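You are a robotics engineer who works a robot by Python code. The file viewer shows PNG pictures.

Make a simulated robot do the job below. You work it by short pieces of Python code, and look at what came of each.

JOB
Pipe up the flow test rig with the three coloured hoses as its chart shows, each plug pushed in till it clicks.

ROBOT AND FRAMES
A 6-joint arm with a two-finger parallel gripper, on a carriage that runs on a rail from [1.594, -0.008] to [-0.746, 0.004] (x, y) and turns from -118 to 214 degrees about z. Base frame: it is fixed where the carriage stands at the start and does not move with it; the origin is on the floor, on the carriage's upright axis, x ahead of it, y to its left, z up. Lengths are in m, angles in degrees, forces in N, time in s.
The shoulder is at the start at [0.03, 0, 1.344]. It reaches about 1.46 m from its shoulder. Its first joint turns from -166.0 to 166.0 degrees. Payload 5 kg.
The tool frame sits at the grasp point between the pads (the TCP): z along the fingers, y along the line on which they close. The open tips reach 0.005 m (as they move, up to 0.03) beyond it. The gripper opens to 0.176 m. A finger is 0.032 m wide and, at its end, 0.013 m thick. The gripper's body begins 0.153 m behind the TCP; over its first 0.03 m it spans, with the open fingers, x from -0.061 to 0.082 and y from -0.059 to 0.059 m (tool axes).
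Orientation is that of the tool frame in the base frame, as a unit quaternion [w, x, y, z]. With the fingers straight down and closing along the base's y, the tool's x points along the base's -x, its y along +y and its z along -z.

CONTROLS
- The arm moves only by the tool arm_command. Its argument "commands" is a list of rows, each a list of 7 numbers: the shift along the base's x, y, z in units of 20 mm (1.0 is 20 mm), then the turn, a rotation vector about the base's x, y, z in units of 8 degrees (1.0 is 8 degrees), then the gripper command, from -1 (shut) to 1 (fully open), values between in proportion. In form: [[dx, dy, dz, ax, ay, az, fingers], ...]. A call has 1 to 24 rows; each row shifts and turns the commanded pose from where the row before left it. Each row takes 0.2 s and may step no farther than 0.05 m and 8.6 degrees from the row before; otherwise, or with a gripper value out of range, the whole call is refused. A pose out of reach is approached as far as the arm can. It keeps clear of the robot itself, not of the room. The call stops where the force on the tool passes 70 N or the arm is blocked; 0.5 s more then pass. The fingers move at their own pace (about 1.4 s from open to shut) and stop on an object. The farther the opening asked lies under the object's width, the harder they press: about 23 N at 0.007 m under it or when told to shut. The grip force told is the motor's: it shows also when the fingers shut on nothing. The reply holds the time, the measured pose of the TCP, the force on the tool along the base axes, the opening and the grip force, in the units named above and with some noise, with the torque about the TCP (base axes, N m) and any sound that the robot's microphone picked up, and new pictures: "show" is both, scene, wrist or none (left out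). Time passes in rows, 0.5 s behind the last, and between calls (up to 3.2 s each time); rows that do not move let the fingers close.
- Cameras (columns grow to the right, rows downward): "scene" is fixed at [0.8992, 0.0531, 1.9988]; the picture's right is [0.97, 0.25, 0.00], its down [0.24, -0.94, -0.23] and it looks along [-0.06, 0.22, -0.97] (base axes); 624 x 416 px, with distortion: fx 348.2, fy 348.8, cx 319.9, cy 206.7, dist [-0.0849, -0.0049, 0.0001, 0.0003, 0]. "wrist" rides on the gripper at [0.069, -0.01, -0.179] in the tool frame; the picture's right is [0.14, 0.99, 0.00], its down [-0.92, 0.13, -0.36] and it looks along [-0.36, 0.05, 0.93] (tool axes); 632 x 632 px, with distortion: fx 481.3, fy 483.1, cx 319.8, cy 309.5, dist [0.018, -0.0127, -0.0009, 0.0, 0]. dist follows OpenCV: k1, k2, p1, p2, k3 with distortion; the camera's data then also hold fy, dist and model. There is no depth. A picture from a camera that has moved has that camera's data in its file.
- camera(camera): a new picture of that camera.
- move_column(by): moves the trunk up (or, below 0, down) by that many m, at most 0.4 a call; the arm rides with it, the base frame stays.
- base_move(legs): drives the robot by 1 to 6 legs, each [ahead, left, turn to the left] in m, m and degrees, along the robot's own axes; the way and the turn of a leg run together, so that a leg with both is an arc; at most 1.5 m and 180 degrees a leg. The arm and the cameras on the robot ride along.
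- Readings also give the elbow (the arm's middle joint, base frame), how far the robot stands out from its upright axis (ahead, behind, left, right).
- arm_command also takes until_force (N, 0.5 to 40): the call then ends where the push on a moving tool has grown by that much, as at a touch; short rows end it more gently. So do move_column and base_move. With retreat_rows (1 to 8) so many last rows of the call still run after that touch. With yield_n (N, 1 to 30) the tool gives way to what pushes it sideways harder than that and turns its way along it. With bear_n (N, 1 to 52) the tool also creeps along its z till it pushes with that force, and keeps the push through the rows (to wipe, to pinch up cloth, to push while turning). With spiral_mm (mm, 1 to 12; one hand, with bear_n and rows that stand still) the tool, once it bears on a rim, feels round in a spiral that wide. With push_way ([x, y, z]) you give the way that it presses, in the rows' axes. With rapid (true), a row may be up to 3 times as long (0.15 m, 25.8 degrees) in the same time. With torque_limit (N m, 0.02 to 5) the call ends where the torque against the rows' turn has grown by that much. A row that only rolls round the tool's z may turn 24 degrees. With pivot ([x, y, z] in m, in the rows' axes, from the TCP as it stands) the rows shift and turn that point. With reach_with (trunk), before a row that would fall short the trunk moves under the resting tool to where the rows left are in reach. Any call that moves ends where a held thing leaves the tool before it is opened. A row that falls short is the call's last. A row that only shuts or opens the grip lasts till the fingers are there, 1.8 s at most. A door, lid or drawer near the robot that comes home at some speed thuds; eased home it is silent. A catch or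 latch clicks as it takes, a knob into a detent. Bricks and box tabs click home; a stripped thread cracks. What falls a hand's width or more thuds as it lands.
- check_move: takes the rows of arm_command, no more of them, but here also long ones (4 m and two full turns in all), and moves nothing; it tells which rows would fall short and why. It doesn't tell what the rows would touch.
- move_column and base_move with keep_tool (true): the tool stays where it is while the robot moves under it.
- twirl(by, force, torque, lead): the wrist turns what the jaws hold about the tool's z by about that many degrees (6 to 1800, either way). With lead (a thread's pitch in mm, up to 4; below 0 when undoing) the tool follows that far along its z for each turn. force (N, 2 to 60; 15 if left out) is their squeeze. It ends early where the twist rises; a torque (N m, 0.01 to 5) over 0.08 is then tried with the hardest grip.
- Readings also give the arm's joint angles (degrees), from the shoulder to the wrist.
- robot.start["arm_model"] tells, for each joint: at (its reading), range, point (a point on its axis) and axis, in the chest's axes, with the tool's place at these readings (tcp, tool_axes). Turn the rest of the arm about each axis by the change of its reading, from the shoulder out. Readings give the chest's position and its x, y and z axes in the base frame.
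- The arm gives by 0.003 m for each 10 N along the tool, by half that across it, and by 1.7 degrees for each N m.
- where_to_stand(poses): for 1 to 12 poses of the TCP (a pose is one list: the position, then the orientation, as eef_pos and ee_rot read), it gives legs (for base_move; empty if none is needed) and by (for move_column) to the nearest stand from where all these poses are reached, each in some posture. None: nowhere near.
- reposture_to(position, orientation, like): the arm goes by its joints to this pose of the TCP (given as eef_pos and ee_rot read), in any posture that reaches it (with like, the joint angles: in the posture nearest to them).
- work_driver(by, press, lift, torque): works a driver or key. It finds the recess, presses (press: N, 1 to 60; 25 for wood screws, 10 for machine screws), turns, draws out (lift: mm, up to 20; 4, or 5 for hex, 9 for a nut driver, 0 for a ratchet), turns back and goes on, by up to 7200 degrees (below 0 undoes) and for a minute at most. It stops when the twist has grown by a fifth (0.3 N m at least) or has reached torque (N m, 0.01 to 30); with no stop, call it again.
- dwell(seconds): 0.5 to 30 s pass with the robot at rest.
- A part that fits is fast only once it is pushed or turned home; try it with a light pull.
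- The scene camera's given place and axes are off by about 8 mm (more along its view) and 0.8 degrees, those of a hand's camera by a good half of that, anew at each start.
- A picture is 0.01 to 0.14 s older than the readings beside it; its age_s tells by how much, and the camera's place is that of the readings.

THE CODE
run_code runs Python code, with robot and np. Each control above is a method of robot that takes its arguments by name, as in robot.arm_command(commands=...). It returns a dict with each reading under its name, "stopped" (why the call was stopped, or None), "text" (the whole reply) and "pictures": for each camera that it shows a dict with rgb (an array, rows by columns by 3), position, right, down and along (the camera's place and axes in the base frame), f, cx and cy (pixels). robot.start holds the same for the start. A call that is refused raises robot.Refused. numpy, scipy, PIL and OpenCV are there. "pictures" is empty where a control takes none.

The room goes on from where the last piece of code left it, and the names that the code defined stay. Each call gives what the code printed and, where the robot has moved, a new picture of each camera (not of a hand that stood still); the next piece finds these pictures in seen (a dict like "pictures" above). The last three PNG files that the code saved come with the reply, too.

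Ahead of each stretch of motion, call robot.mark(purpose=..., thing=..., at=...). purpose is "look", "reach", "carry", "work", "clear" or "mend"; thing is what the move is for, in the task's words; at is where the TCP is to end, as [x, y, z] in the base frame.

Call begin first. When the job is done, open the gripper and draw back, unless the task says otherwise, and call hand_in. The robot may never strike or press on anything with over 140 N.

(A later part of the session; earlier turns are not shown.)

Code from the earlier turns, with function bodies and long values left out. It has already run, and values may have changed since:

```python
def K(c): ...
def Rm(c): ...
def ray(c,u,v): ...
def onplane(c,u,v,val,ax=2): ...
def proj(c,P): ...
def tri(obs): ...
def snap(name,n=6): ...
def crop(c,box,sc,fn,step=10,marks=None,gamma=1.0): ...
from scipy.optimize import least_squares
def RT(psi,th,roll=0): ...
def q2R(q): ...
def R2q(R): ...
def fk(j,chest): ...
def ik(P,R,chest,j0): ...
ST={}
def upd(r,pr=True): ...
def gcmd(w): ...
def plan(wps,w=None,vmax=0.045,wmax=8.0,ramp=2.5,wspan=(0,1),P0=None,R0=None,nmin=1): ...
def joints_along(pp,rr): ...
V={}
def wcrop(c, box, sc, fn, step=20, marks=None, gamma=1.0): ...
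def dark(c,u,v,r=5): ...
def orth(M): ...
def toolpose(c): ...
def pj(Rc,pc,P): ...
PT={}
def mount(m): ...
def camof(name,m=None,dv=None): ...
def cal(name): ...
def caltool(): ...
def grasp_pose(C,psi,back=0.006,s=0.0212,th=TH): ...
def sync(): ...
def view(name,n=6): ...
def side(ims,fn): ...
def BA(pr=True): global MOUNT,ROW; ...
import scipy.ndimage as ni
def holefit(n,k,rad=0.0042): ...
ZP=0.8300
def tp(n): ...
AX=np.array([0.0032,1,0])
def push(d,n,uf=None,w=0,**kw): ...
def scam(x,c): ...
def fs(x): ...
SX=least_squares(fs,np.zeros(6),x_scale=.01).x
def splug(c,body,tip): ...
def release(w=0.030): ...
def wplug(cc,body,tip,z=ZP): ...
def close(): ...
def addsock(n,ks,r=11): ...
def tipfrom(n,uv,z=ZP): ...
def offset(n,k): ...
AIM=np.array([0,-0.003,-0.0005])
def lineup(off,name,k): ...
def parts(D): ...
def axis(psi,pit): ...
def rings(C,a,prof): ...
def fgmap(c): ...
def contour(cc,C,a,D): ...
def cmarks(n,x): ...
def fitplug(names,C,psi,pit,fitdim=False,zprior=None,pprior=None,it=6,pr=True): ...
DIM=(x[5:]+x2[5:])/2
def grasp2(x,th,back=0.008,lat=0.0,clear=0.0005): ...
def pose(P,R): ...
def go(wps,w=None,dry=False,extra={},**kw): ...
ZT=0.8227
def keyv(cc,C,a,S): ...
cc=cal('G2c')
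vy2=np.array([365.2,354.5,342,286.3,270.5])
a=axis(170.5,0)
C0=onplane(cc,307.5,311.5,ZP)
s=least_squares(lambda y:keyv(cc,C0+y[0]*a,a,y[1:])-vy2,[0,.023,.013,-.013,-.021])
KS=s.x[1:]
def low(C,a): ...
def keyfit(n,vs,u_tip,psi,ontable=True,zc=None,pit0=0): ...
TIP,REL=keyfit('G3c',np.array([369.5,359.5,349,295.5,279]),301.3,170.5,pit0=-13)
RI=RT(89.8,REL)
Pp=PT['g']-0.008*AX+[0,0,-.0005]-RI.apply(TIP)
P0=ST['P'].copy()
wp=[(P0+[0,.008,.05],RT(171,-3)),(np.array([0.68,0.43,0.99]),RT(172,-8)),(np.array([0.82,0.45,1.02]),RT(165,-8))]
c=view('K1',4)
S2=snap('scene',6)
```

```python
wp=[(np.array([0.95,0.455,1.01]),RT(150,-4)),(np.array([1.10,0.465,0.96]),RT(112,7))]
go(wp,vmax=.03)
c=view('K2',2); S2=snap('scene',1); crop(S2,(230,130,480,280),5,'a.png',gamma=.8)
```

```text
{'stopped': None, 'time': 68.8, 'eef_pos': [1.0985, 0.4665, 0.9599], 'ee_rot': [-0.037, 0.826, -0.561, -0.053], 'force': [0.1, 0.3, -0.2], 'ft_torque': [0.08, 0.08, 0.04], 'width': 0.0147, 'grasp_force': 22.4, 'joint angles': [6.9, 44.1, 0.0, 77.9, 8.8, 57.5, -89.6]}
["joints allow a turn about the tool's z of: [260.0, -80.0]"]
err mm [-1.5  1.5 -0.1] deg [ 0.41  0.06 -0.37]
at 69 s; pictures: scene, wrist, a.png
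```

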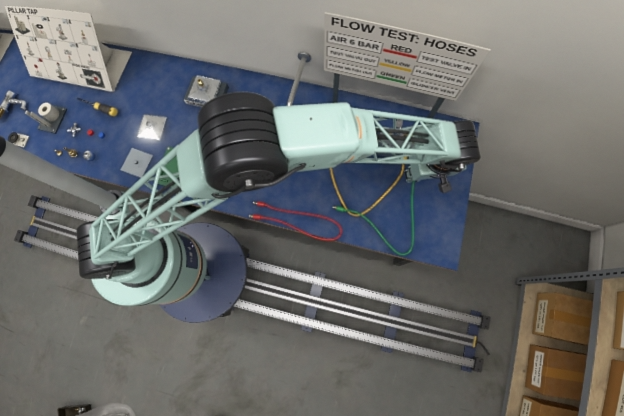

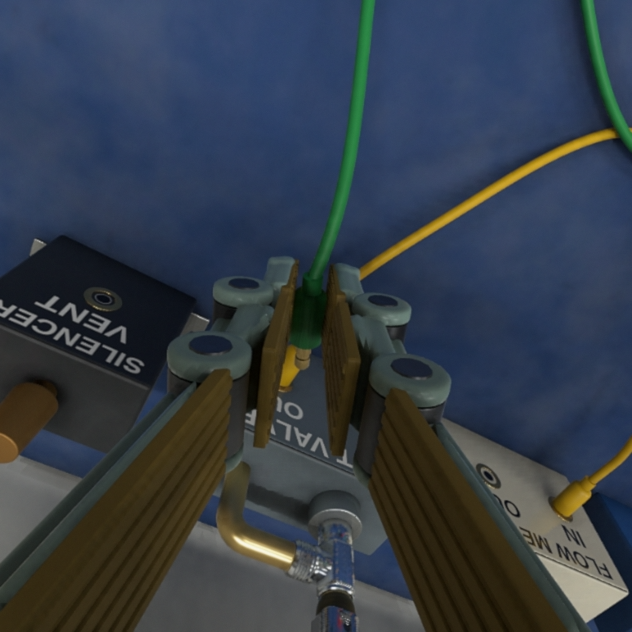

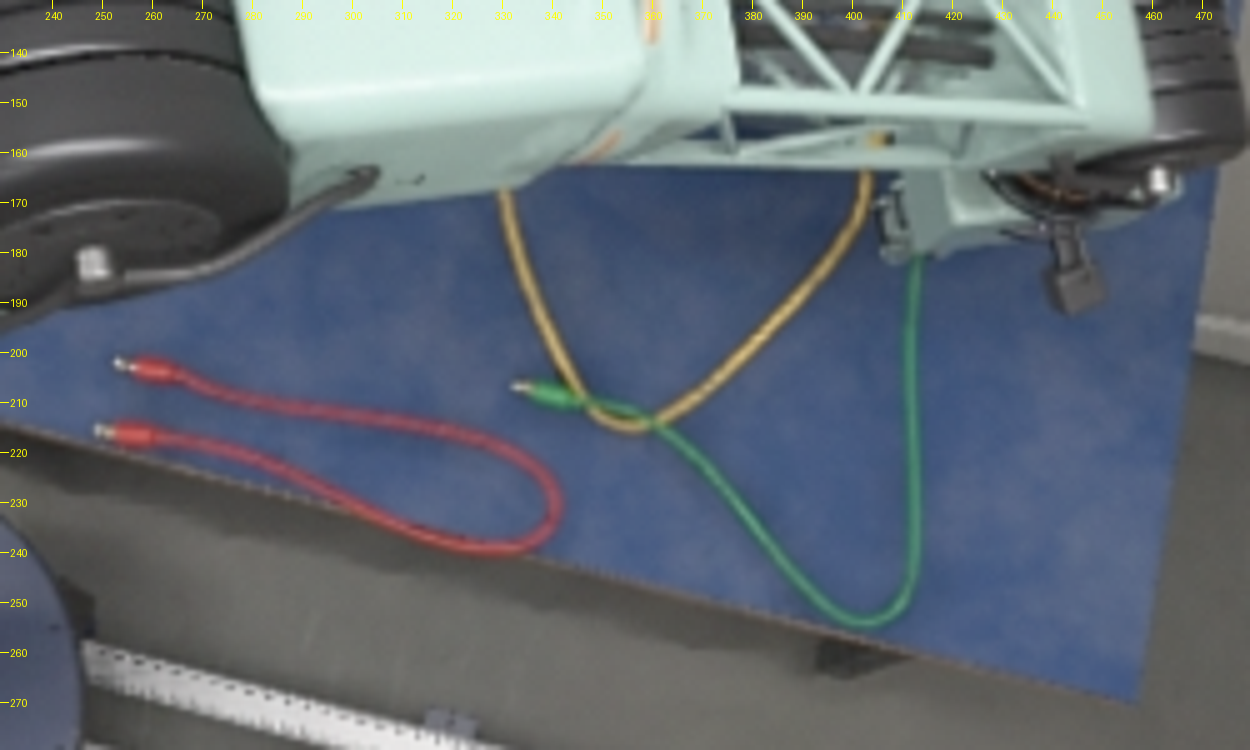

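```python
wp=[(Pp+[-.012,-.022,.008],RT(93,REL-1)),(Pp,RI)]
go(wp,vmax=.025)
c=view('M1'); cc=cal('M1'); off=offset('M1','g')
wcrop(c,(250,250,370,410),6,'b.png',step=10,gamma=.6,marks=proj(cc,[PT['g'],ST['P']+ST['R'].apply(TIP)]))
S2=snap('scene',1); crop(S2,(300,140,460,270),7,'a.png',gamma=.8)
```

```text
{'stopped': None, 'time': 71.0, 'eef_pos': [1.1943, 0.5146, 0.885], 'ee_rot': [0.089, -0.702, 0.702, 0.086], 'force': [0.6, -0.1, 0.2], 'ft_torque': [0.03, 0.0, -0.02], 'width': 0.0147, 'grasp_force': 22.2, 'joint angles': [8.7, 54.2, 0.0, 66.5, 16.0, 53.9, -73.6]}
["joints allow a turn about the tool's z of: [240.0, -100.0]"]
err mm [ 3.   2.1 -0.2] deg [-0.41 -0.24  0.17]
M1 socket px [304.5 379.5] [304.6 380.7] tip-socket mm [ 2.65 -7.14 -0.87]
at 71 s; pictures: scene, wrist, b.png, a.png
```

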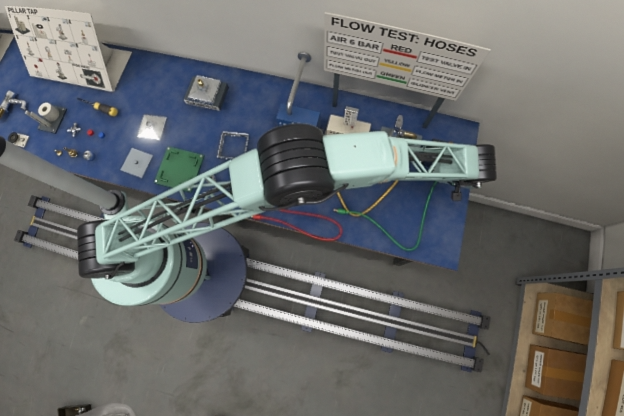

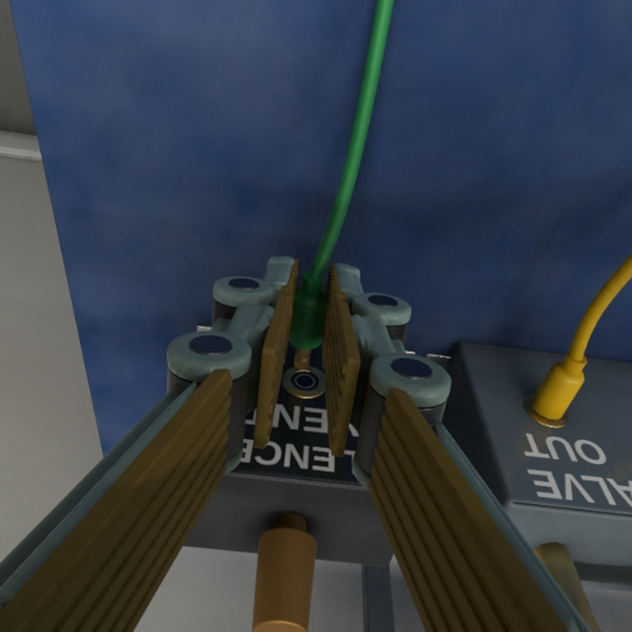

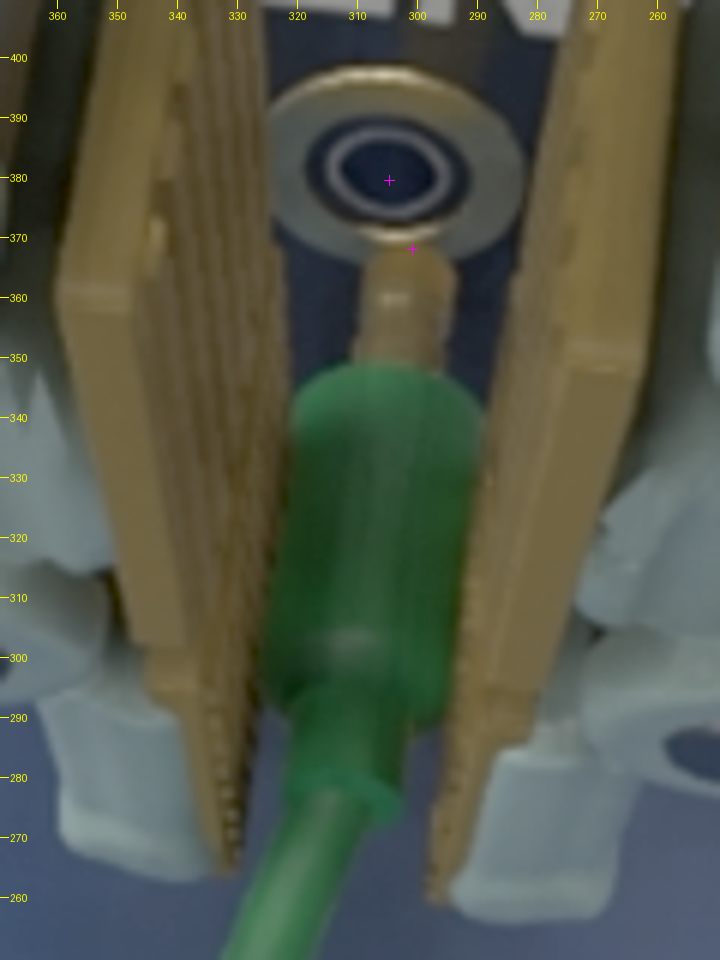

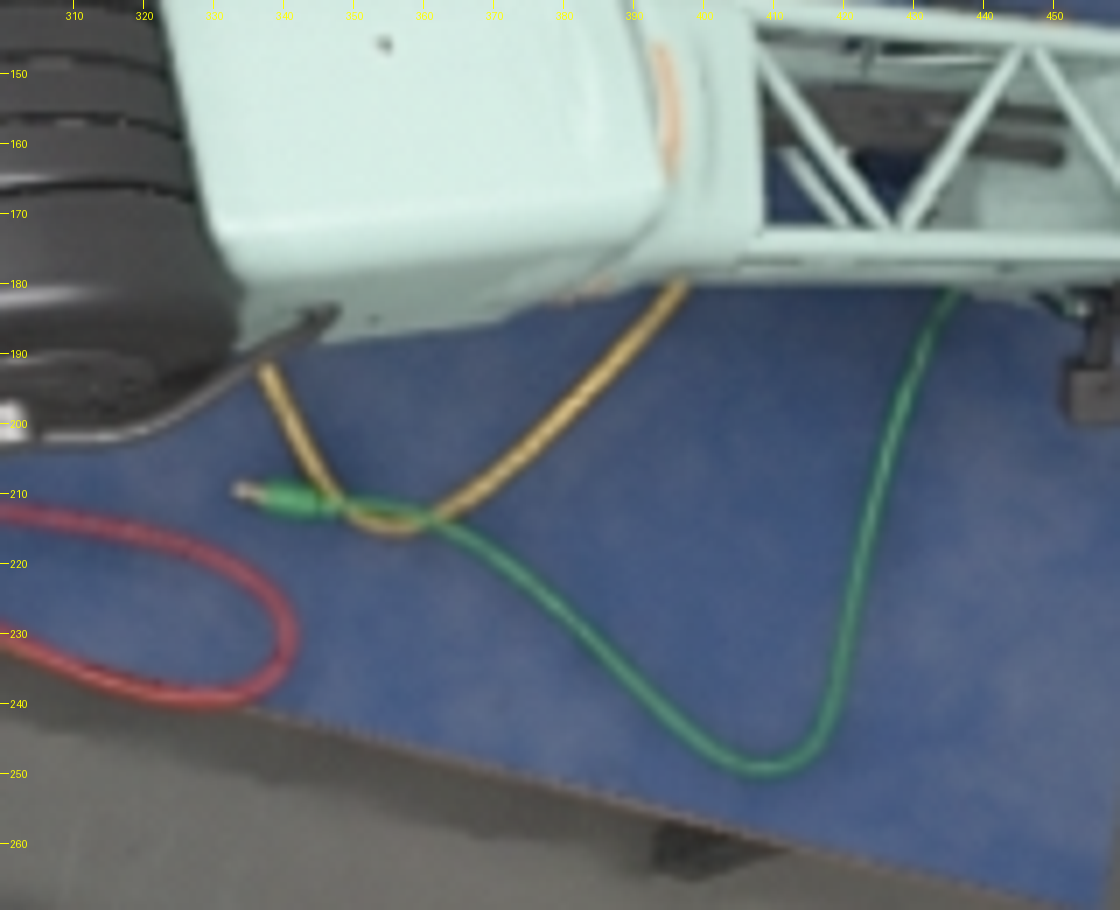

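```python
def insert(k,name,off,thing):
    off=lineup(off,name+'a',k)
    wcrop(V[name+'a'],(250,300,350,410),6,'a.png',step=10,gamma=.6)
    if abs(off[0])<.0013 and abs(off[2]-AIM[2])<.0013:
        robot.mark(purpose='work',thing=thing,at=(ST['P']+AX*.021).tolist())
        r=push(AX*(.024-off[1])+[-off[0],0,AIM[2]-off[2]],11,uf=30)
        c=view(name+'b',4); print('depth',(ST['P']+ST['R'].apply(TIP)-PT[k])*1e3)
        wcrop(c,(250,250,360,400),6,'b.png',step=10,gamma=.6)
        return r
    print('not pushed')
r=insert('g','M2',off,'green plug into SILENCER VENT')
```

```text
{'stopped': None, 'time': 72.4, 'eef_pos': [1.1907, 0.517, 0.8855], 'ee_rot': [0.089, -0.702, 0.702, 0.086], 'force': [-0.3, -0.8, 0.0], 'ft_torque': [-0.02, -0.02, -0.07], 'width': 0.0147, 'grasp_force': 22.5, 'joint angles': [8.4, 54.1, 0.0, 66.7, 15.9, 53.8, -73.4]}
["joints allow a turn about the tool's z of: [240.0, -100.0]"]
err mm [-0.6 -1.  -0.5] deg [ 0.03 -0.06  0.02]
M2a socket px [301.  372.6] [298.5 375.6] tip-socket mm [-0.67 -3.05 -2.18]
not pushed
at 73 s; pictures: scene, wrist, a.png
```

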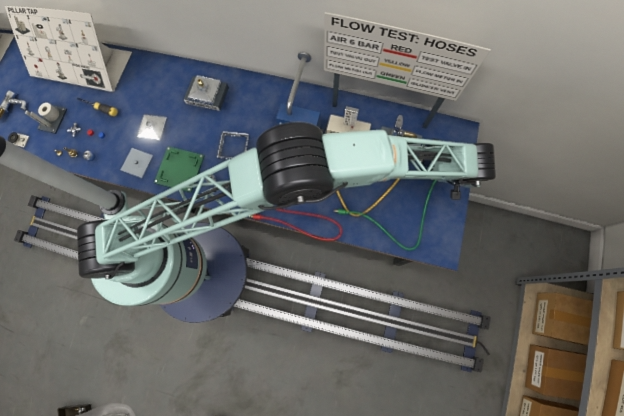

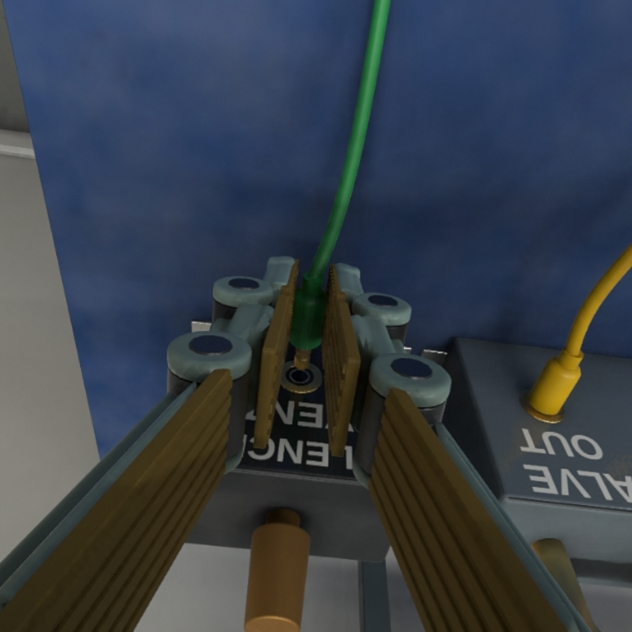

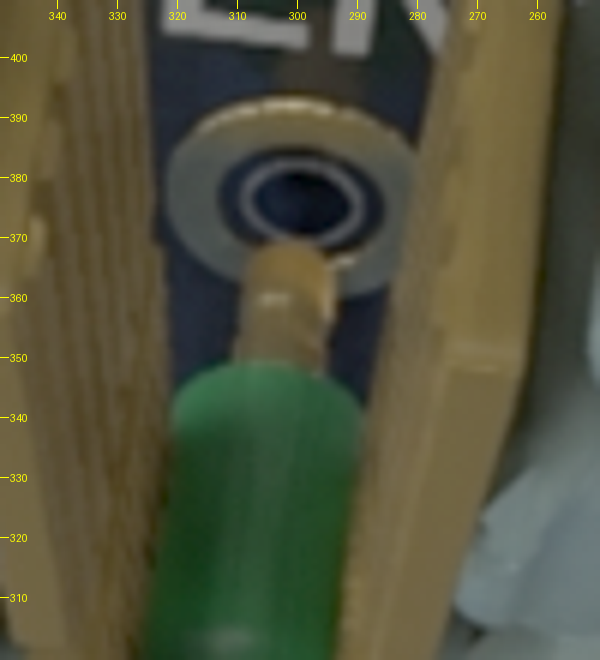

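```python
def offset2(n,k,uv=None):
    """tip minus socket: the ray in the picture is exact, its depth comes from both pose readings"""
    ct=caltool(); Pc,R=toolpose(V[n]); Pe=np.array(ST['r']['eef_pos']); P=(Pc+Pe)/2
    St=R.inv().apply(PT[k]-P)
    if uv is None: uv=dark(V[n],*proj(ct,[St])[0],10)
    d=ray(ct,*uv); S=ct['position']+d*np.dot(St-ct['position'],d)
    o=R.apply(TIP-S); print(n,'px',np.round(uv,1),'cam-eef',np.round((Pc-Pe)*1e3,1),'tip-socket mm',np.round(o*1e3,2)); return o
def home(k,off,name,thing,depth=.024):
    robot.mark(purpose='work',thing=thing,at=(ST['P']+AX*(.0185-off[1])).tolist())
    d1=np.array([-off[0],max(-off[1]-.0025,0),AIM[2]-off[2]]); d2=AX*(depth-off[1]-d1[1]); n=10
    rows=[[*(d1/2/.02),0,0,0,-1]]*2+[[*(d2/n/.02),0,0,0,-1]]*n
    r=upd(robot.arm_command(commands=[[float(v) for v in q] for q in rows],until_force=30))
    c=view(name,4); print('depth',(ST['P']+ST['R'].apply(TIP)-PT[k])*1e3)
    wcrop(c,(250,250,360,400),6,'b.png',step=10,gamma=.6); return r
off=offset2('M2a','g',(299.3,376))
r=home('g',off,'M3','green plug into SILENCER VENT')
```

```text
M2a px [299.3 376. ] cam-eef [ 1.   1.6 -0.7] tip-socket mm [-0.24 -3.7  -1.69]
{'stopped': None, 'time': 75.2, 'eef_pos': [1.1915, 0.5382, 0.8864], 'ee_rot': [0.084, -0.701, 0.704, 0.084], 'force': [1.3, -16.9, -2.6], 'ft_torque': [-0.47, -0.01, -0.06], 'width': 0.0147, 'grasp_force': 22.8, 'joint angles': [7.1, 55.2, 0.0, 64.0, 14.8, 55.6, -70.9]}
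["joints allow a turn about the tool's z of: [240.0, -100.0]", 'heard: snap']
depth [-0.84938469 17.38364682 -1.09929374]
at 75 s; pictures: scene, wrist, b.png
```

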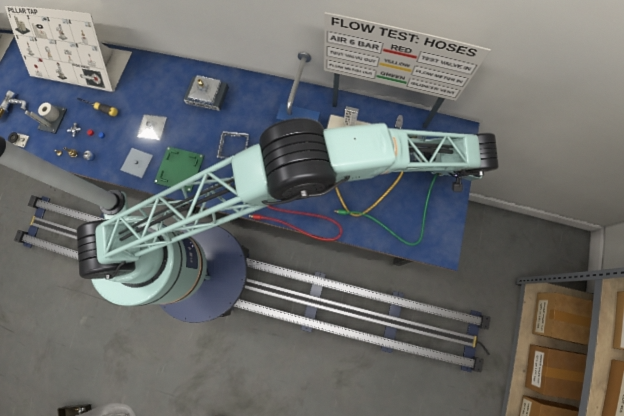

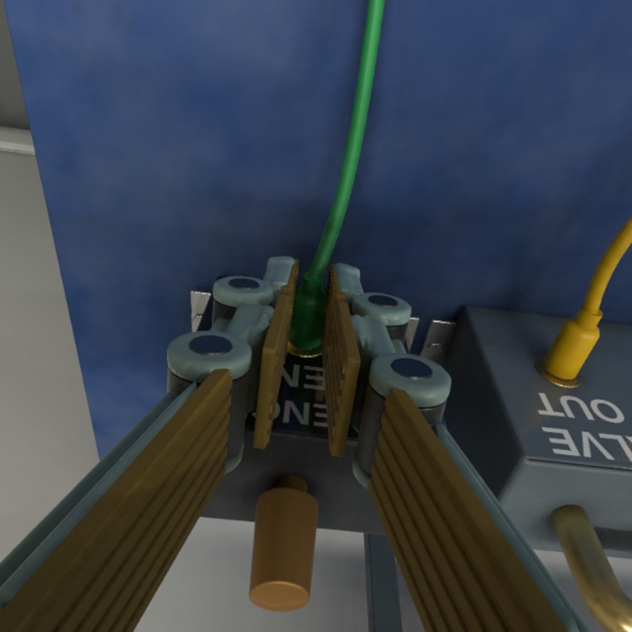

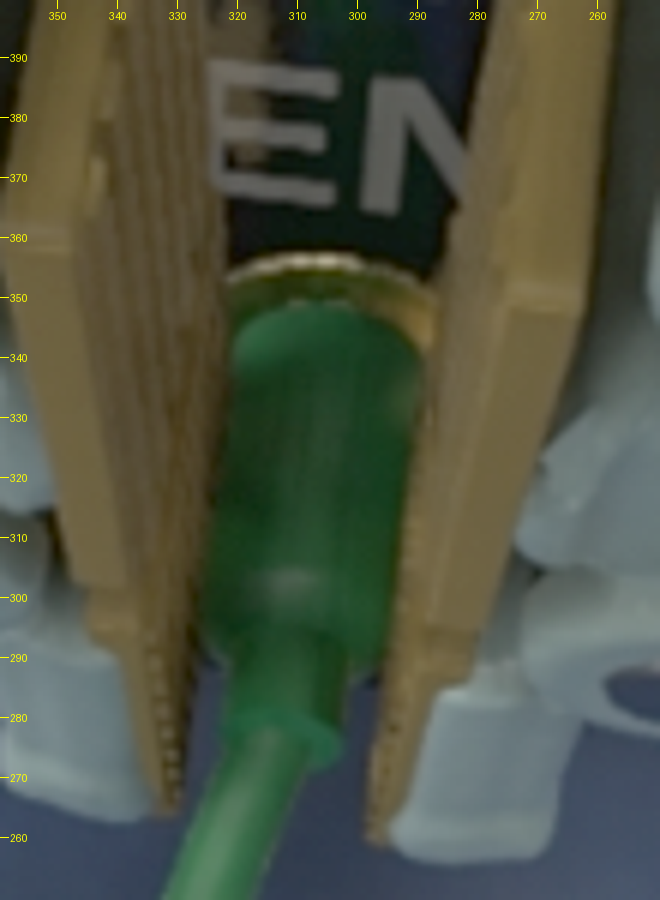

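```python
r=push(-AX*.010,4,uf=24)
c=view('M4',3); print('depth',(ST['P']+ST['R'].apply(TIP)-PT['g'])*1e3)
wcrop(c,(250,250,360,400),4,'b.png',step=10,gamma=.6)
S2=snap('scene',8); crop(S2,(315,180,405,240),14,'a.png',step=5,gamma=.8)
```

```text
{'stopped': None, 'time': 76.5, 'eef_pos': [1.1914, 0.5378, 0.886], 'ee_rot': [0.089, -0.699, 0.704, 0.089], 'force': [1.8, 6.1, -0.1], 'ft_torque': [-0.04, 0.01, -0.03], 'width': 0.0147, 'grasp_force': 22.9, 'joint angles': [7.5, 54.9, 0.0, 64.8, 15.9, 54.7, -71.9]}
["joints allow a turn about the tool's z of: [240.0, -100.0]"]
depth [ 0.91140655 16.16392744 -0.39834628]
at 77 s; pictures: scene, wrist, b.png, a.png
```

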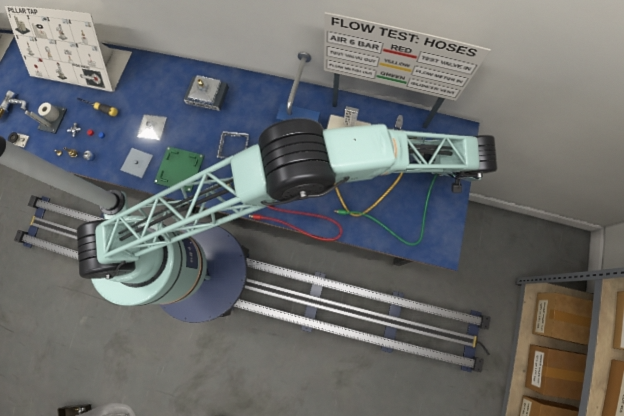

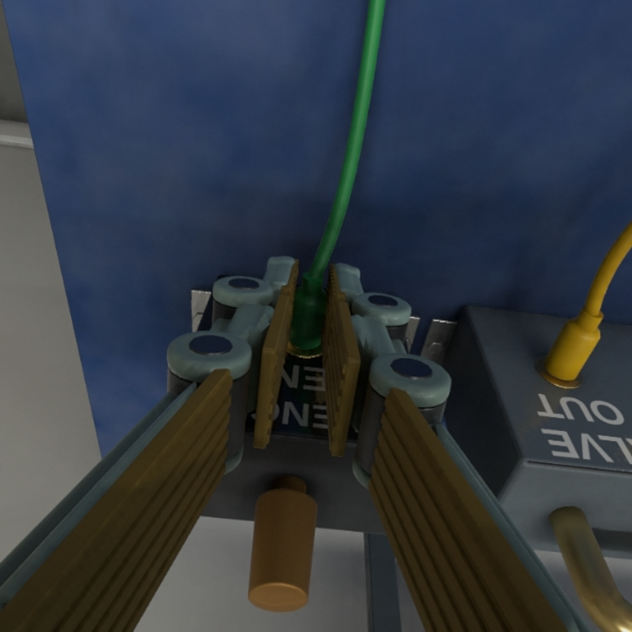

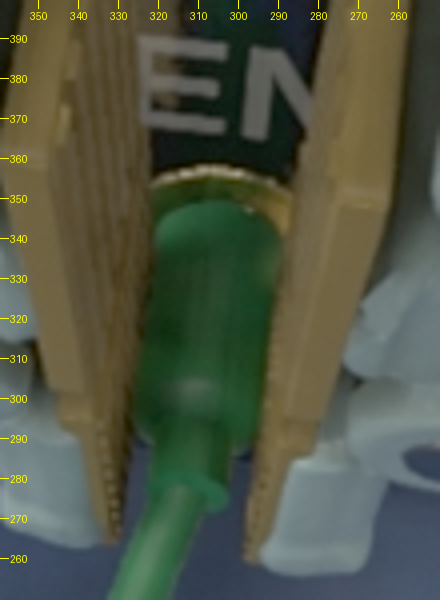

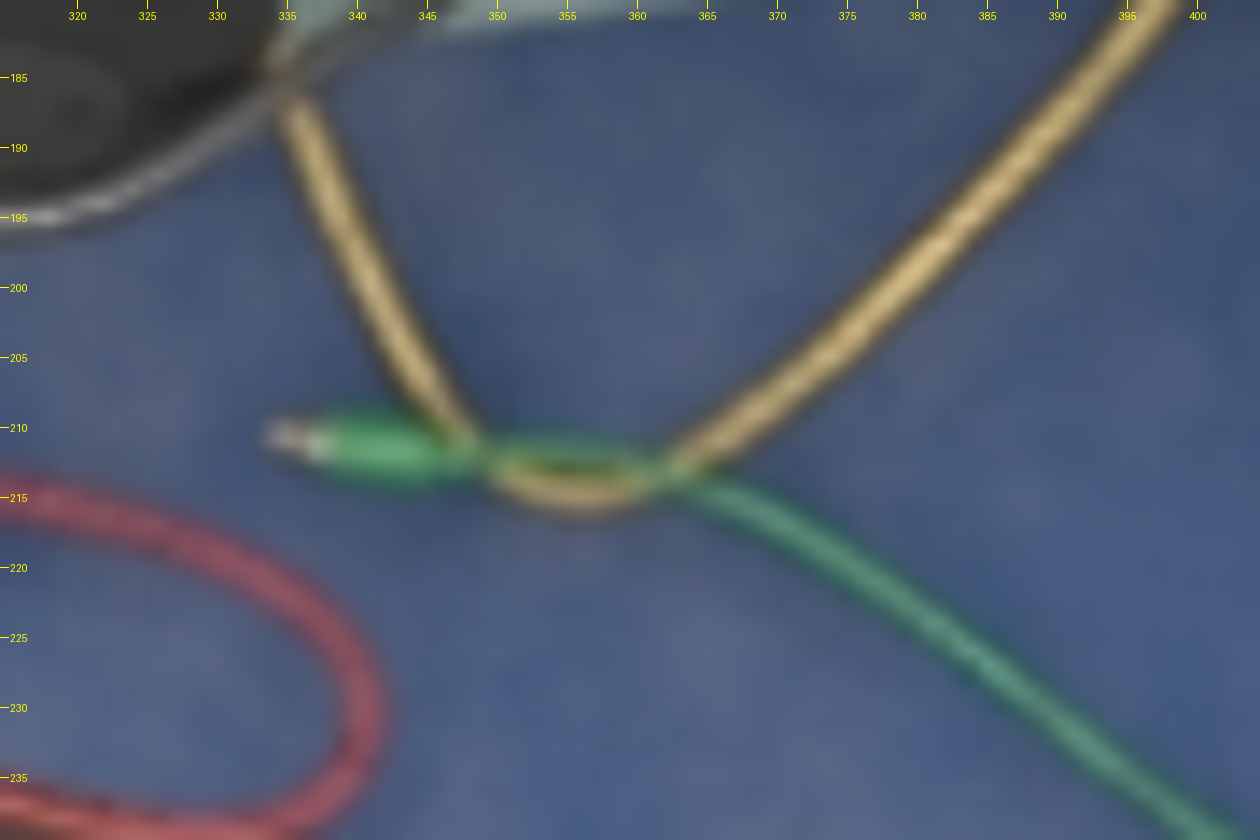

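```python
B,psi=splug(S2,(341.5,211.4),(334,210.6))
xg=np.r_[B[:2],.8326,psi,-13,DIM]
robot.mark(purpose='clear',thing='green plug in SILENCER VENT',at=(ST['P']+[0,-.012,.04]).tolist())
release(0.024)
G,RG=grasp2(xg,0); print(G)
P0=ST['P'].copy()
wp=[(P0+[0,-.012,.038],RI),(np.array([1.06,0.44,0.95]),RT(135,8)),(G+[-.006,0,0.036],RG)]
robot.mark(purpose='reach',thing='green hose, second plug',at=G.tolist())
go(wp,vmax=.035)
c=view('P5'); cc=cal('P5')
wcrop(c,(230,170,400,370),6,'a.png',step=10,gamma=.7,marks=cmarks('P5',xg))
```

```text
[0.9048 0.3278 0.83  ] 187.7
{'stopped': None, 'time': 77.9, 'eef_pos': [1.1914, 0.5378, 0.886], 'ee_rot': [0.089, -0.7, 0.703, 0.088], 'force': [0.8, 0.2, -0.7], 'ft_torque': [0.0, 0.01, 0.0], 'width': 0.0233, 'grasp_force': 0.1, 'joint angles': [7.4, 55.0, 0.0, 64.6, 15.7, 54.9, -71.7]}
['mean force: [-0.16, 0.32, -0.29]', "joints allow a turn about the tool's z of: [240.0, -100.0]"]
[0.91253998 0.32882517 0.85339961]
{'stopped': None, 'time': 81.6, 'eef_pos': [0.9059, 0.3263, 0.8925], 'ee_rot': [0.0, 0.998, 0.066, -0.002], 'force': [1.1, 0.1, 0.2], 'ft_torque': [-0.01, 0.02, -0.01], 'width': 0.0233, 'grasp_force': 0.0, 'joint angles': [6.5, 32.0, 0.0, 114.7, 0.3, 33.6, -160.6]}
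["joints allow a turn about the tool's z of: [330.0, -10.0]"]
err mm [-0.6 -2.5  3.1] deg [-0.02  0.23 -0.08]
at 82 s; pictures: scene, wrist, a.png
```

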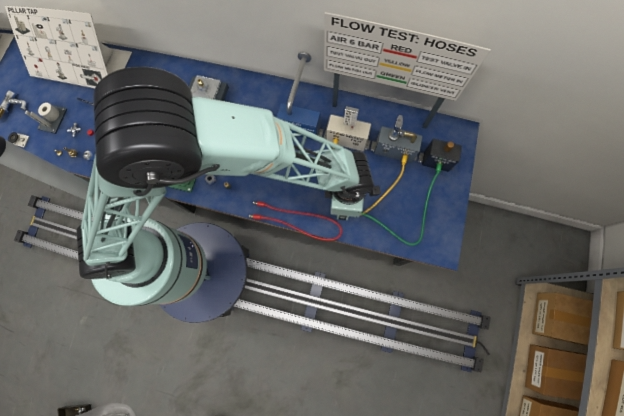

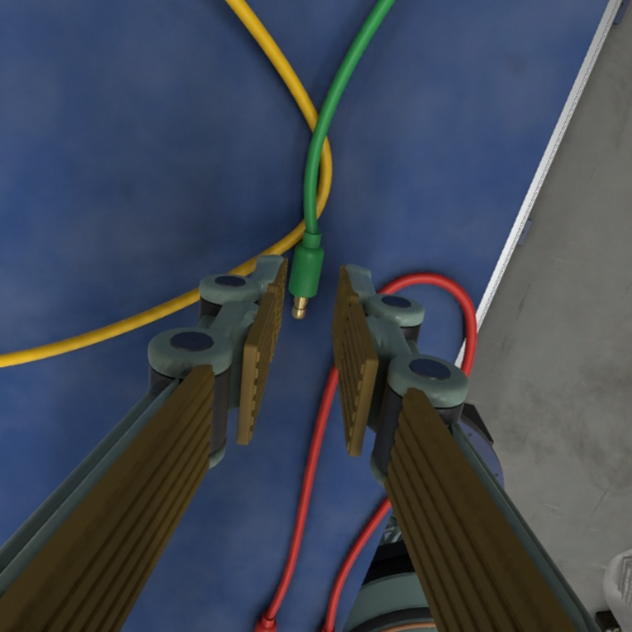

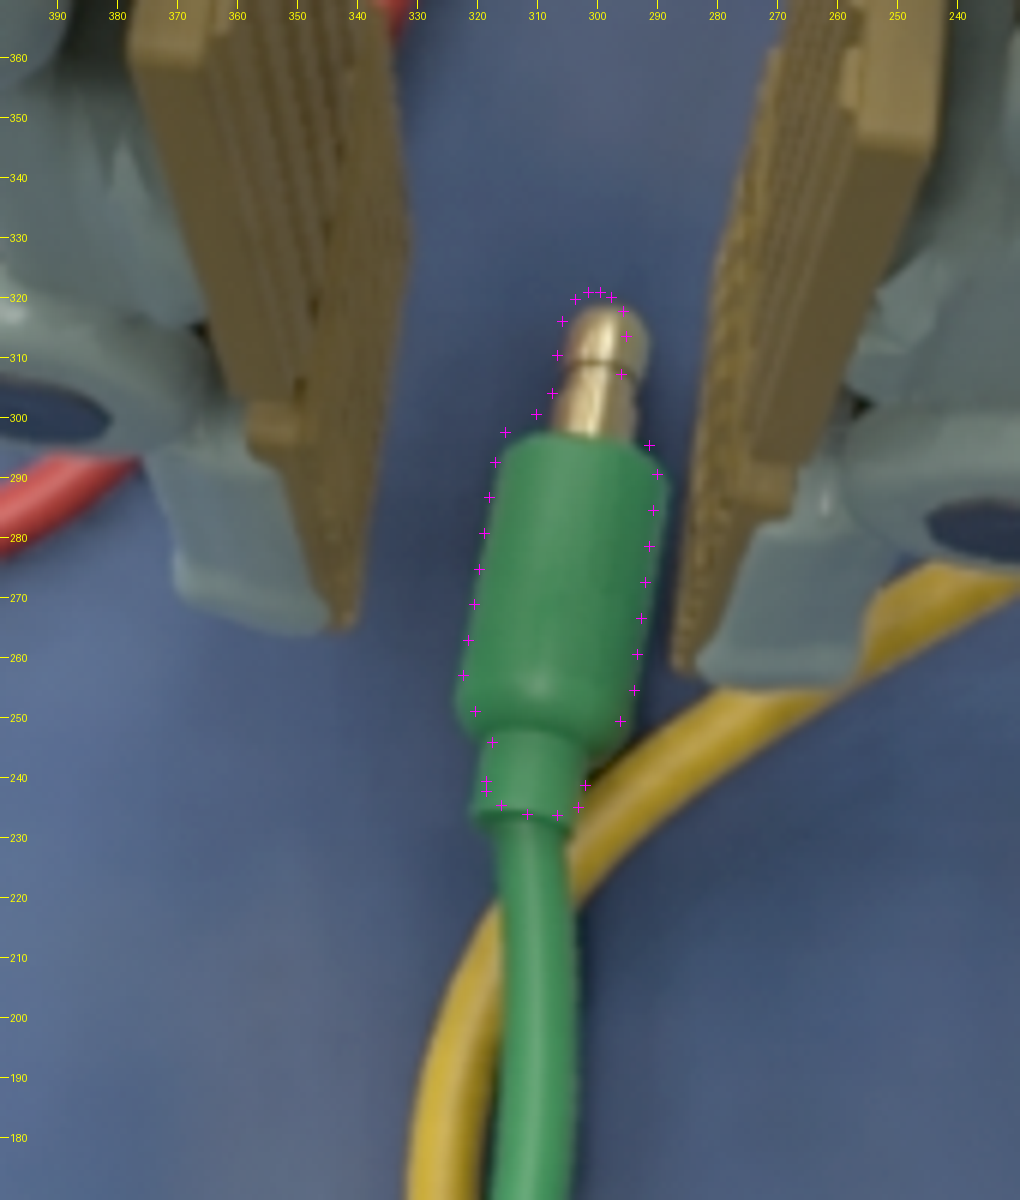

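```python
x=fitplug(['P5'],xg[:3],185.5,-13,zprior=lambda p:.8326)
x_=fitplug(['P5'],xg[:3],185.5,-13)
keyfit('P5',np.array([318.7,309,297.3,248,234.3]),298.7,x[3],pit0=-10)
for zc in (.8326,.835,.838): keyfit('P5',np.array([318.7,309,297.3,248,234.3]),298.7,x[3],pit0=-10,ontable=False,zc=zc)
# yellow hose: centre line in this picture against the earlier wrist picture K1 (hose unmoved)
def ymask(c):
    a=c['rgb'].astype(float); return (a[...,0]-a[...,2]>70)&(a[...,1]-a[...,2]>55)&(a[...,0]>125)
S0c=scam(SX,S2)
mk=ni.distance_transform_edt(ymask(V['K1']))-ni.distance_transform_edt(~ymask(V['K1']))
cc=cal('P5');ck=cal('K1')
t=axis(x[3],0);nrm=np.cross([0,0,1],t)
for uv in [(300,229),(290,240),(278,249),(262,258),(240,269),(190,299),(140,320),(80,341),(20,357),(325,185),(324,150)]:
    zs=np.arange(.82,.86,.0005); q=np.array([proj(ck,[onplane(cc,*uv,z)])[0] for z in zs]); sc_=ni.map_coordinates(mk,[q[:,1],q[:,0]],order=1)
    z=np.average(zs,weights=np.maximum(sc_,0)+1e-9); P=onplane(cc,*uv,z); P2=onplane(cc,*uv,.827)
    print(uv,'z %.4f'%z,round(sc_.max(),1),'s,lat',np.round([(P-x[:3])@t*1e3,(P-x[:3])@nrm*1e3],1),'if on bench',np.round([(P2-x[:3])@t*1e3,(P2-x[:3])@nrm*1e3],1))
```

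```text
['P5'] C [0.9068 0.3282 0.8326] psi 185.0 pit -10.3 rms 0.26 n 126 
['P5'] C [0.9082 0.3285 0.8371] psi 185.2 pit -12.3 rms 0.18 n 125 
P5 C [0.9061 0.3277 0.8325] pit -12.7 [-0.1 -0.1  0.2  0.1 -0.2 -0.  -0. ] tip [-28.3  -3.9  65.9] rel pitch 13.0
P5 C [0.9062 0.3277 0.8326] pit -12.8 [-0.1 -0.1  0.2  0.1 -0.2 -0.  -0. ] tip [-28.3  -3.9  65.9] rel pitch 13.1
P5 C [0.907  0.3278 0.835 ] pit -13.6 [-0.1 -0.1  0.3  0.1 -0.2 -0.  -0. ] tip [-27.4  -3.9  63.9] rel pitch 13.9
P5 C [0.9079 0.328  0.838 ] pit -14.7 [-0.2 -0.1  0.5  0.1 -0.3 -0.  -0. ] tip [-26.3  -3.9  61.5] rel pitch 15.0
(300, 229) z 0.8408 3.6 s,lat [-21.8  -6.3] if on bench [-18.8  -6.4]
(290, 240) z 0.8405 3.9 s,lat [-15.6 -10.3] if on bench [-12.3 -10.5]
(278, 249) z 0.8382 3.6 s,lat [ -9.5 -15.4] if on bench [ -6.5 -15.9]
(262, 258) z 0.8316 3.4 s,lat [ -1.7 -23.1] if on bench [ -0.3 -23.4]
(240, 269) z 0.8287 1.6 s,lat [  7.1 -33.8] if on bench [  7.7 -34. ]
(190, 299) z 0.8360 3.6 s,lat [ 25.3 -56.7] if on bench [ 29.1 -58.6]
(140, 320) z 0.8455 4.1 s,lat [ 37.2 -78.6] if on bench [ 46.2 -84.5]
(80, 341) z 0.8400 -3.4 s,lat [  57.4 -110.8] if on bench [  64.8 -116.8]
(20, 357) z 0.8577 3.5 s,lat [  61.5 -131.7] if on bench [  80.8 -149.9]
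(325, 185) z 0.8269 3.2 s,lat [-42.4   2.3] if on bench [-42.5   2.3]
(324, 150) z 0.8267 3.7 s,lat [-58.4  -1.1] if on bench [-58.4  -1.1]
at 82 s; pictures: none, as the robot has not moved
```

```python
xg=np.r_[.9062,.3277,.8326,185.1,-13,DIM]
G,RG=grasp2(xg,-3,back=0.0075,lat=0.0022); zt=RG.apply([0,0,1]); G=G+zt*(0.8550-G[2])/zt[2]; print(G,ST['P'])
r=go([(G+[0,0,.012],RG),(G,RG)],vmax=.01,ramp=1,extra=dict(until_force=3))
c=view('G4',4); print((ST['P']-G)*1e3)
wcrop(c,(240,210,400,400),6,'a.png',step=10,gamma=.7)
```

```text
[0.91259319 0.32606183 0.855     ] [0.90574542 0.32510094 0.8916507 ]
{'stopped': "stopped in row 5: the force on the tool changed by as much as was asked; the commanded pose now lies on the row's line, as far along as the tool got", 'time': 84.0, 'eef_pos': [0.913, 0.3277, 0.8547], 'ee_rot': [-0.002, 0.999, 0.046, 0.026], 'force': [0.9, 0.5, 2.0], 'ft_torque': [0.1, 0.0, -0.04], 'width': 0.0233, 'grasp_force': 0.1, 'joint angles': [6.1, 34.2, 0.0, 117.2, -2.3, 25.9, -155.4]}
["joints allow a turn about the tool's z of: [320.0, -10.0]", "stopped in row 5: the force on the tool changed by as much as was asked; the commanded pose now lies on the row's line, as far along as the tool got"]
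err mm [ 0.4  1.6 -0.3] deg [0.09 0.02 0.18]
[ 0.32105598 -0.10423397 -0.26408731]
at 84 s; pictures: scene, wrist, a.png
```

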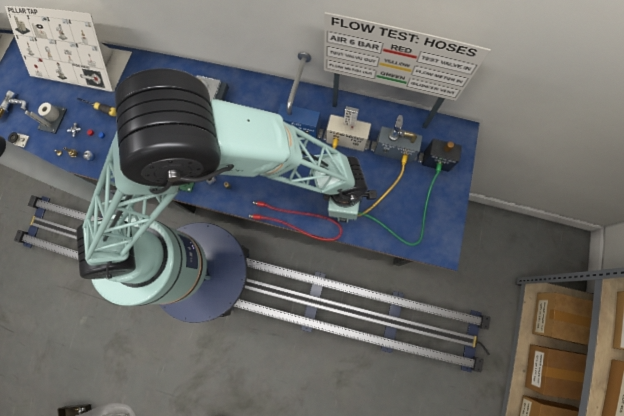

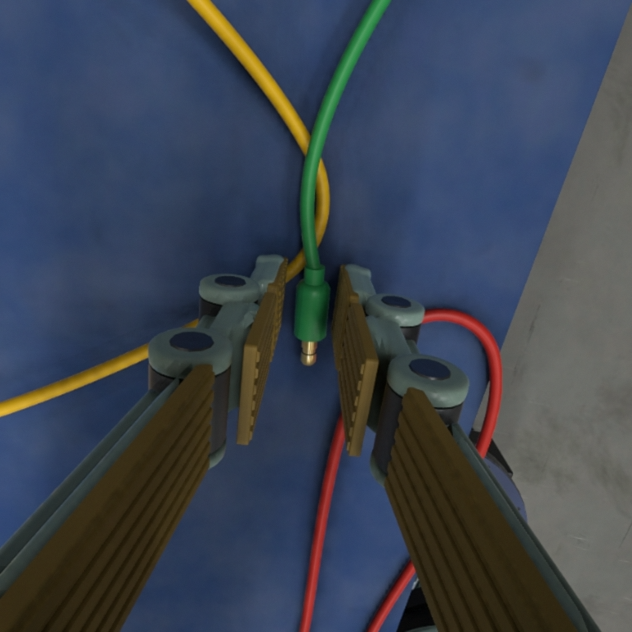

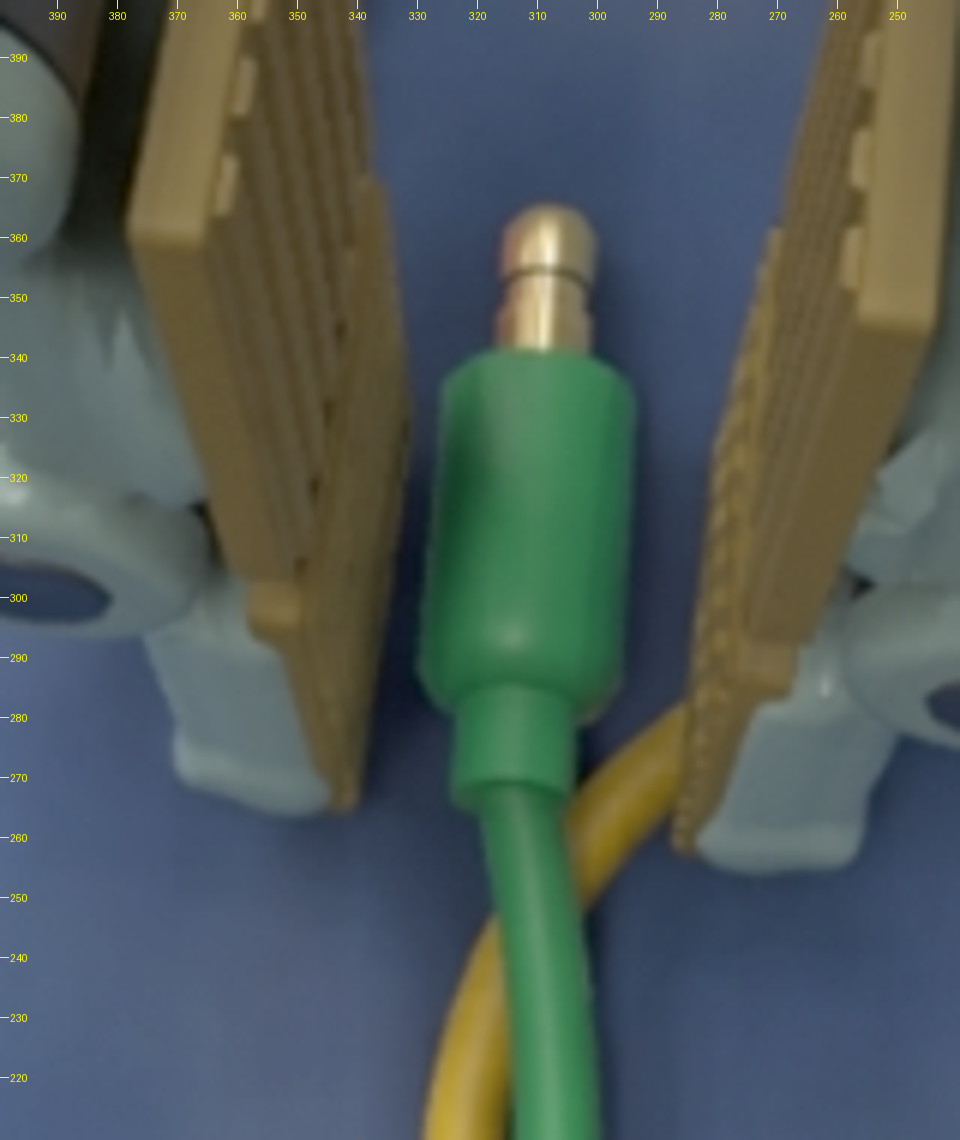

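```python
r=upd(robot.arm_command(commands=[[0,0,0.025,0,0,0,-1],[0,0,0,0,0,0,-1]])); ST['w']=0
c=view('G4c',6); wcrop(c,(250,230,370,390),7,'a.png',step=10,gamma=.7); print(ST['P'])
```

```text
{'stopped': None, 'time': 84.7, 'eef_pos': [0.9129, 0.3281, 0.8552], 'ee_rot': [-0.003, 0.999, 0.046, 0.026], 'force': [-0.1, 0.8, 1.2], 'ft_torque': [0.03, -0.01, 0.0], 'width': 0.0147, 'grasp_force': 23.0, 'joint angles': [6.1, 34.1, 0.0, 117.2, -2.2, 25.9, -155.6]}
["joints allow a turn about the tool's z of: [320.0, -10.0]"]
[0.91281152 0.32635011 0.85522112]
at 85 s; pictures: scene, wrist, a.png
```

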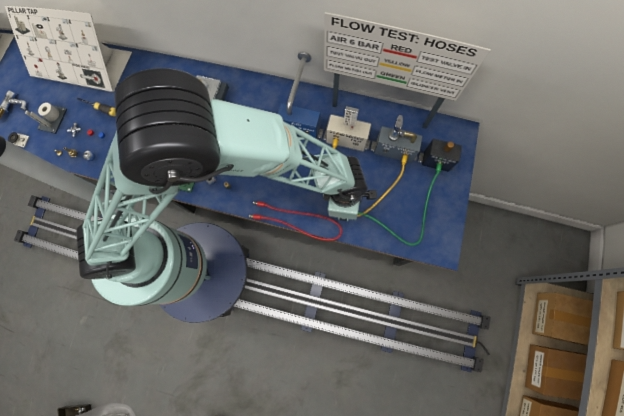

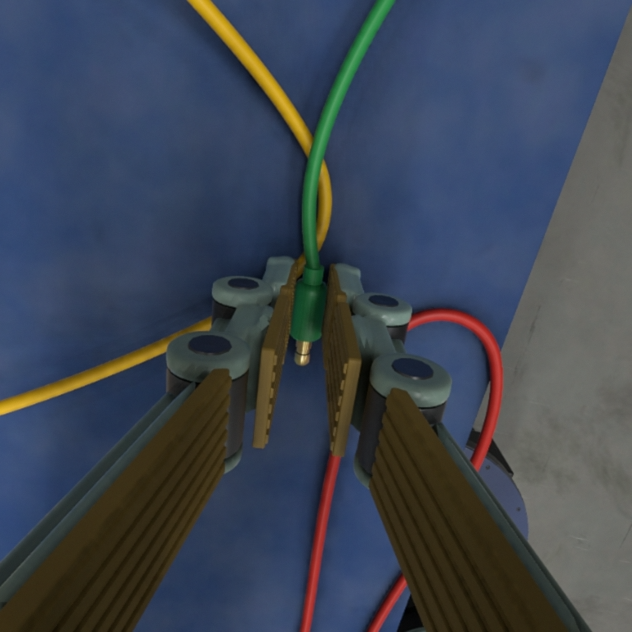

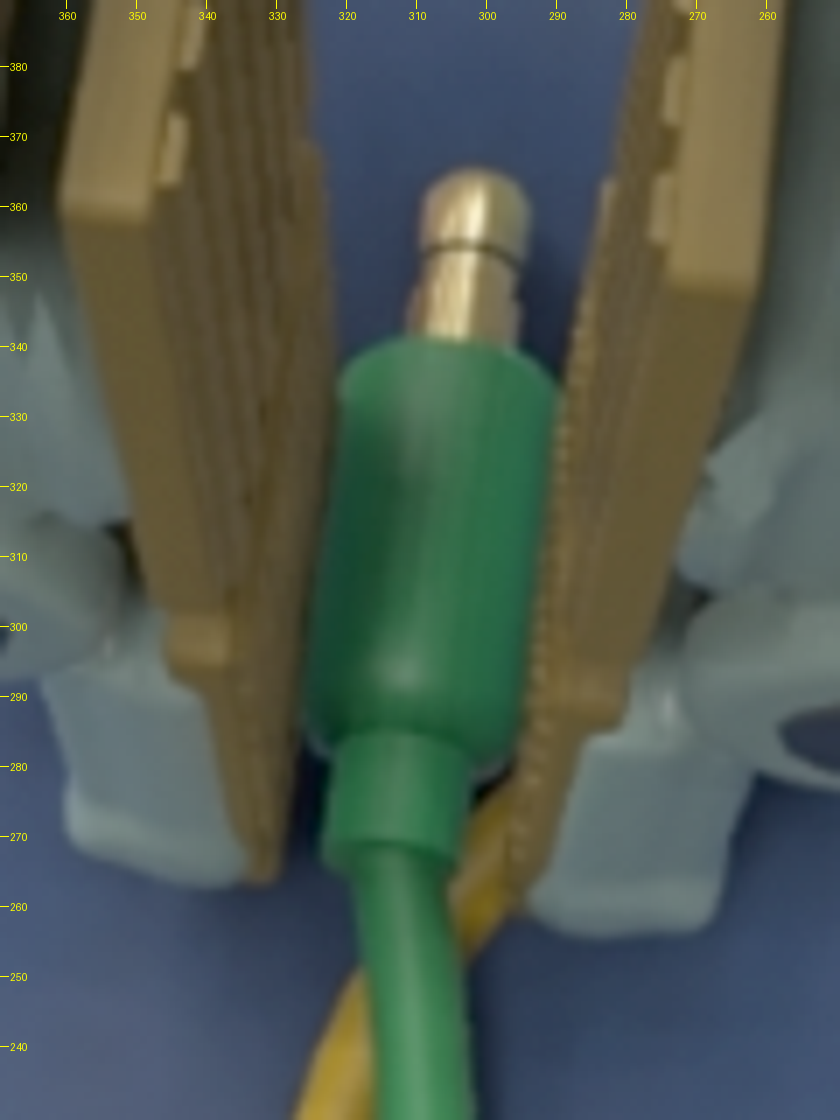

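```python
TIP,REL=keyfit('G4c',np.array([365.3,354.5,341.2,285,269.2]),301.9,185.1,pit0=-12)
RI=RT(89.8,REL)
Pp=PT['d']-0.008*AX+[0,0,-.0005]-RI.apply(TIP)
robot.mark(purpose='carry',thing='green hose plug to FLOW METER OUT',at=Pp.tolist())
P0=ST['P'].copy()
wp=[(P0+[0,.008,.04],RT(177,-1)),(np.array([0.903,0.44,0.915]),RT(120,6)),(Pp+[0,-.02,.004],RT(93,REL)),(Pp,RI)]
go(wp,vmax=.03,wmax=7.5)
c=view('N1'); cc=cal('N1'); off=offset2('N1','d')
wcrop(c,(250,250,370,410),6,'b.png',step=10,gamma=.7,marks=proj(cc,[PT['d'],ST['P']+ST['R'].apply(TIP)]))
```

```text
G4c C [0.9078 0.3257 0.8324] pit -12.3 [-0.  -0.2  0.3  0.1 -0.2  0.  -0. ] tip [-36.1   0.2  27.3] rel pitch 9.2
{'stopped': None, 'time': 88.3, 'eef_pos': [0.8969, 0.5176, 0.8895], 'ee_rot': [0.054, -0.7, 0.709, 0.059], 'force': [1.1, 0.2, -0.4], 'ft_torque': [-0.06, 0.01, 0.01], 'width': 0.0147, 'grasp_force': 22.5, 'joint angles': [-3.3, 36.2, 0.0, 106.0, 13.9, 33.3, -63.5]}
["joints allow a turn about the tool's z of: [230.0, -110.0]"]
err mm [ 0.5  1.7 -1.9] deg [-0.01  0.46 -0.49]
N1 px [299.4 378.2] cam-eef [-0.2 -0.3  0.4] tip-socket mm [-0.2  -6.72 -2.34]
at 88 s; pictures: scene, wrist, b.png
```

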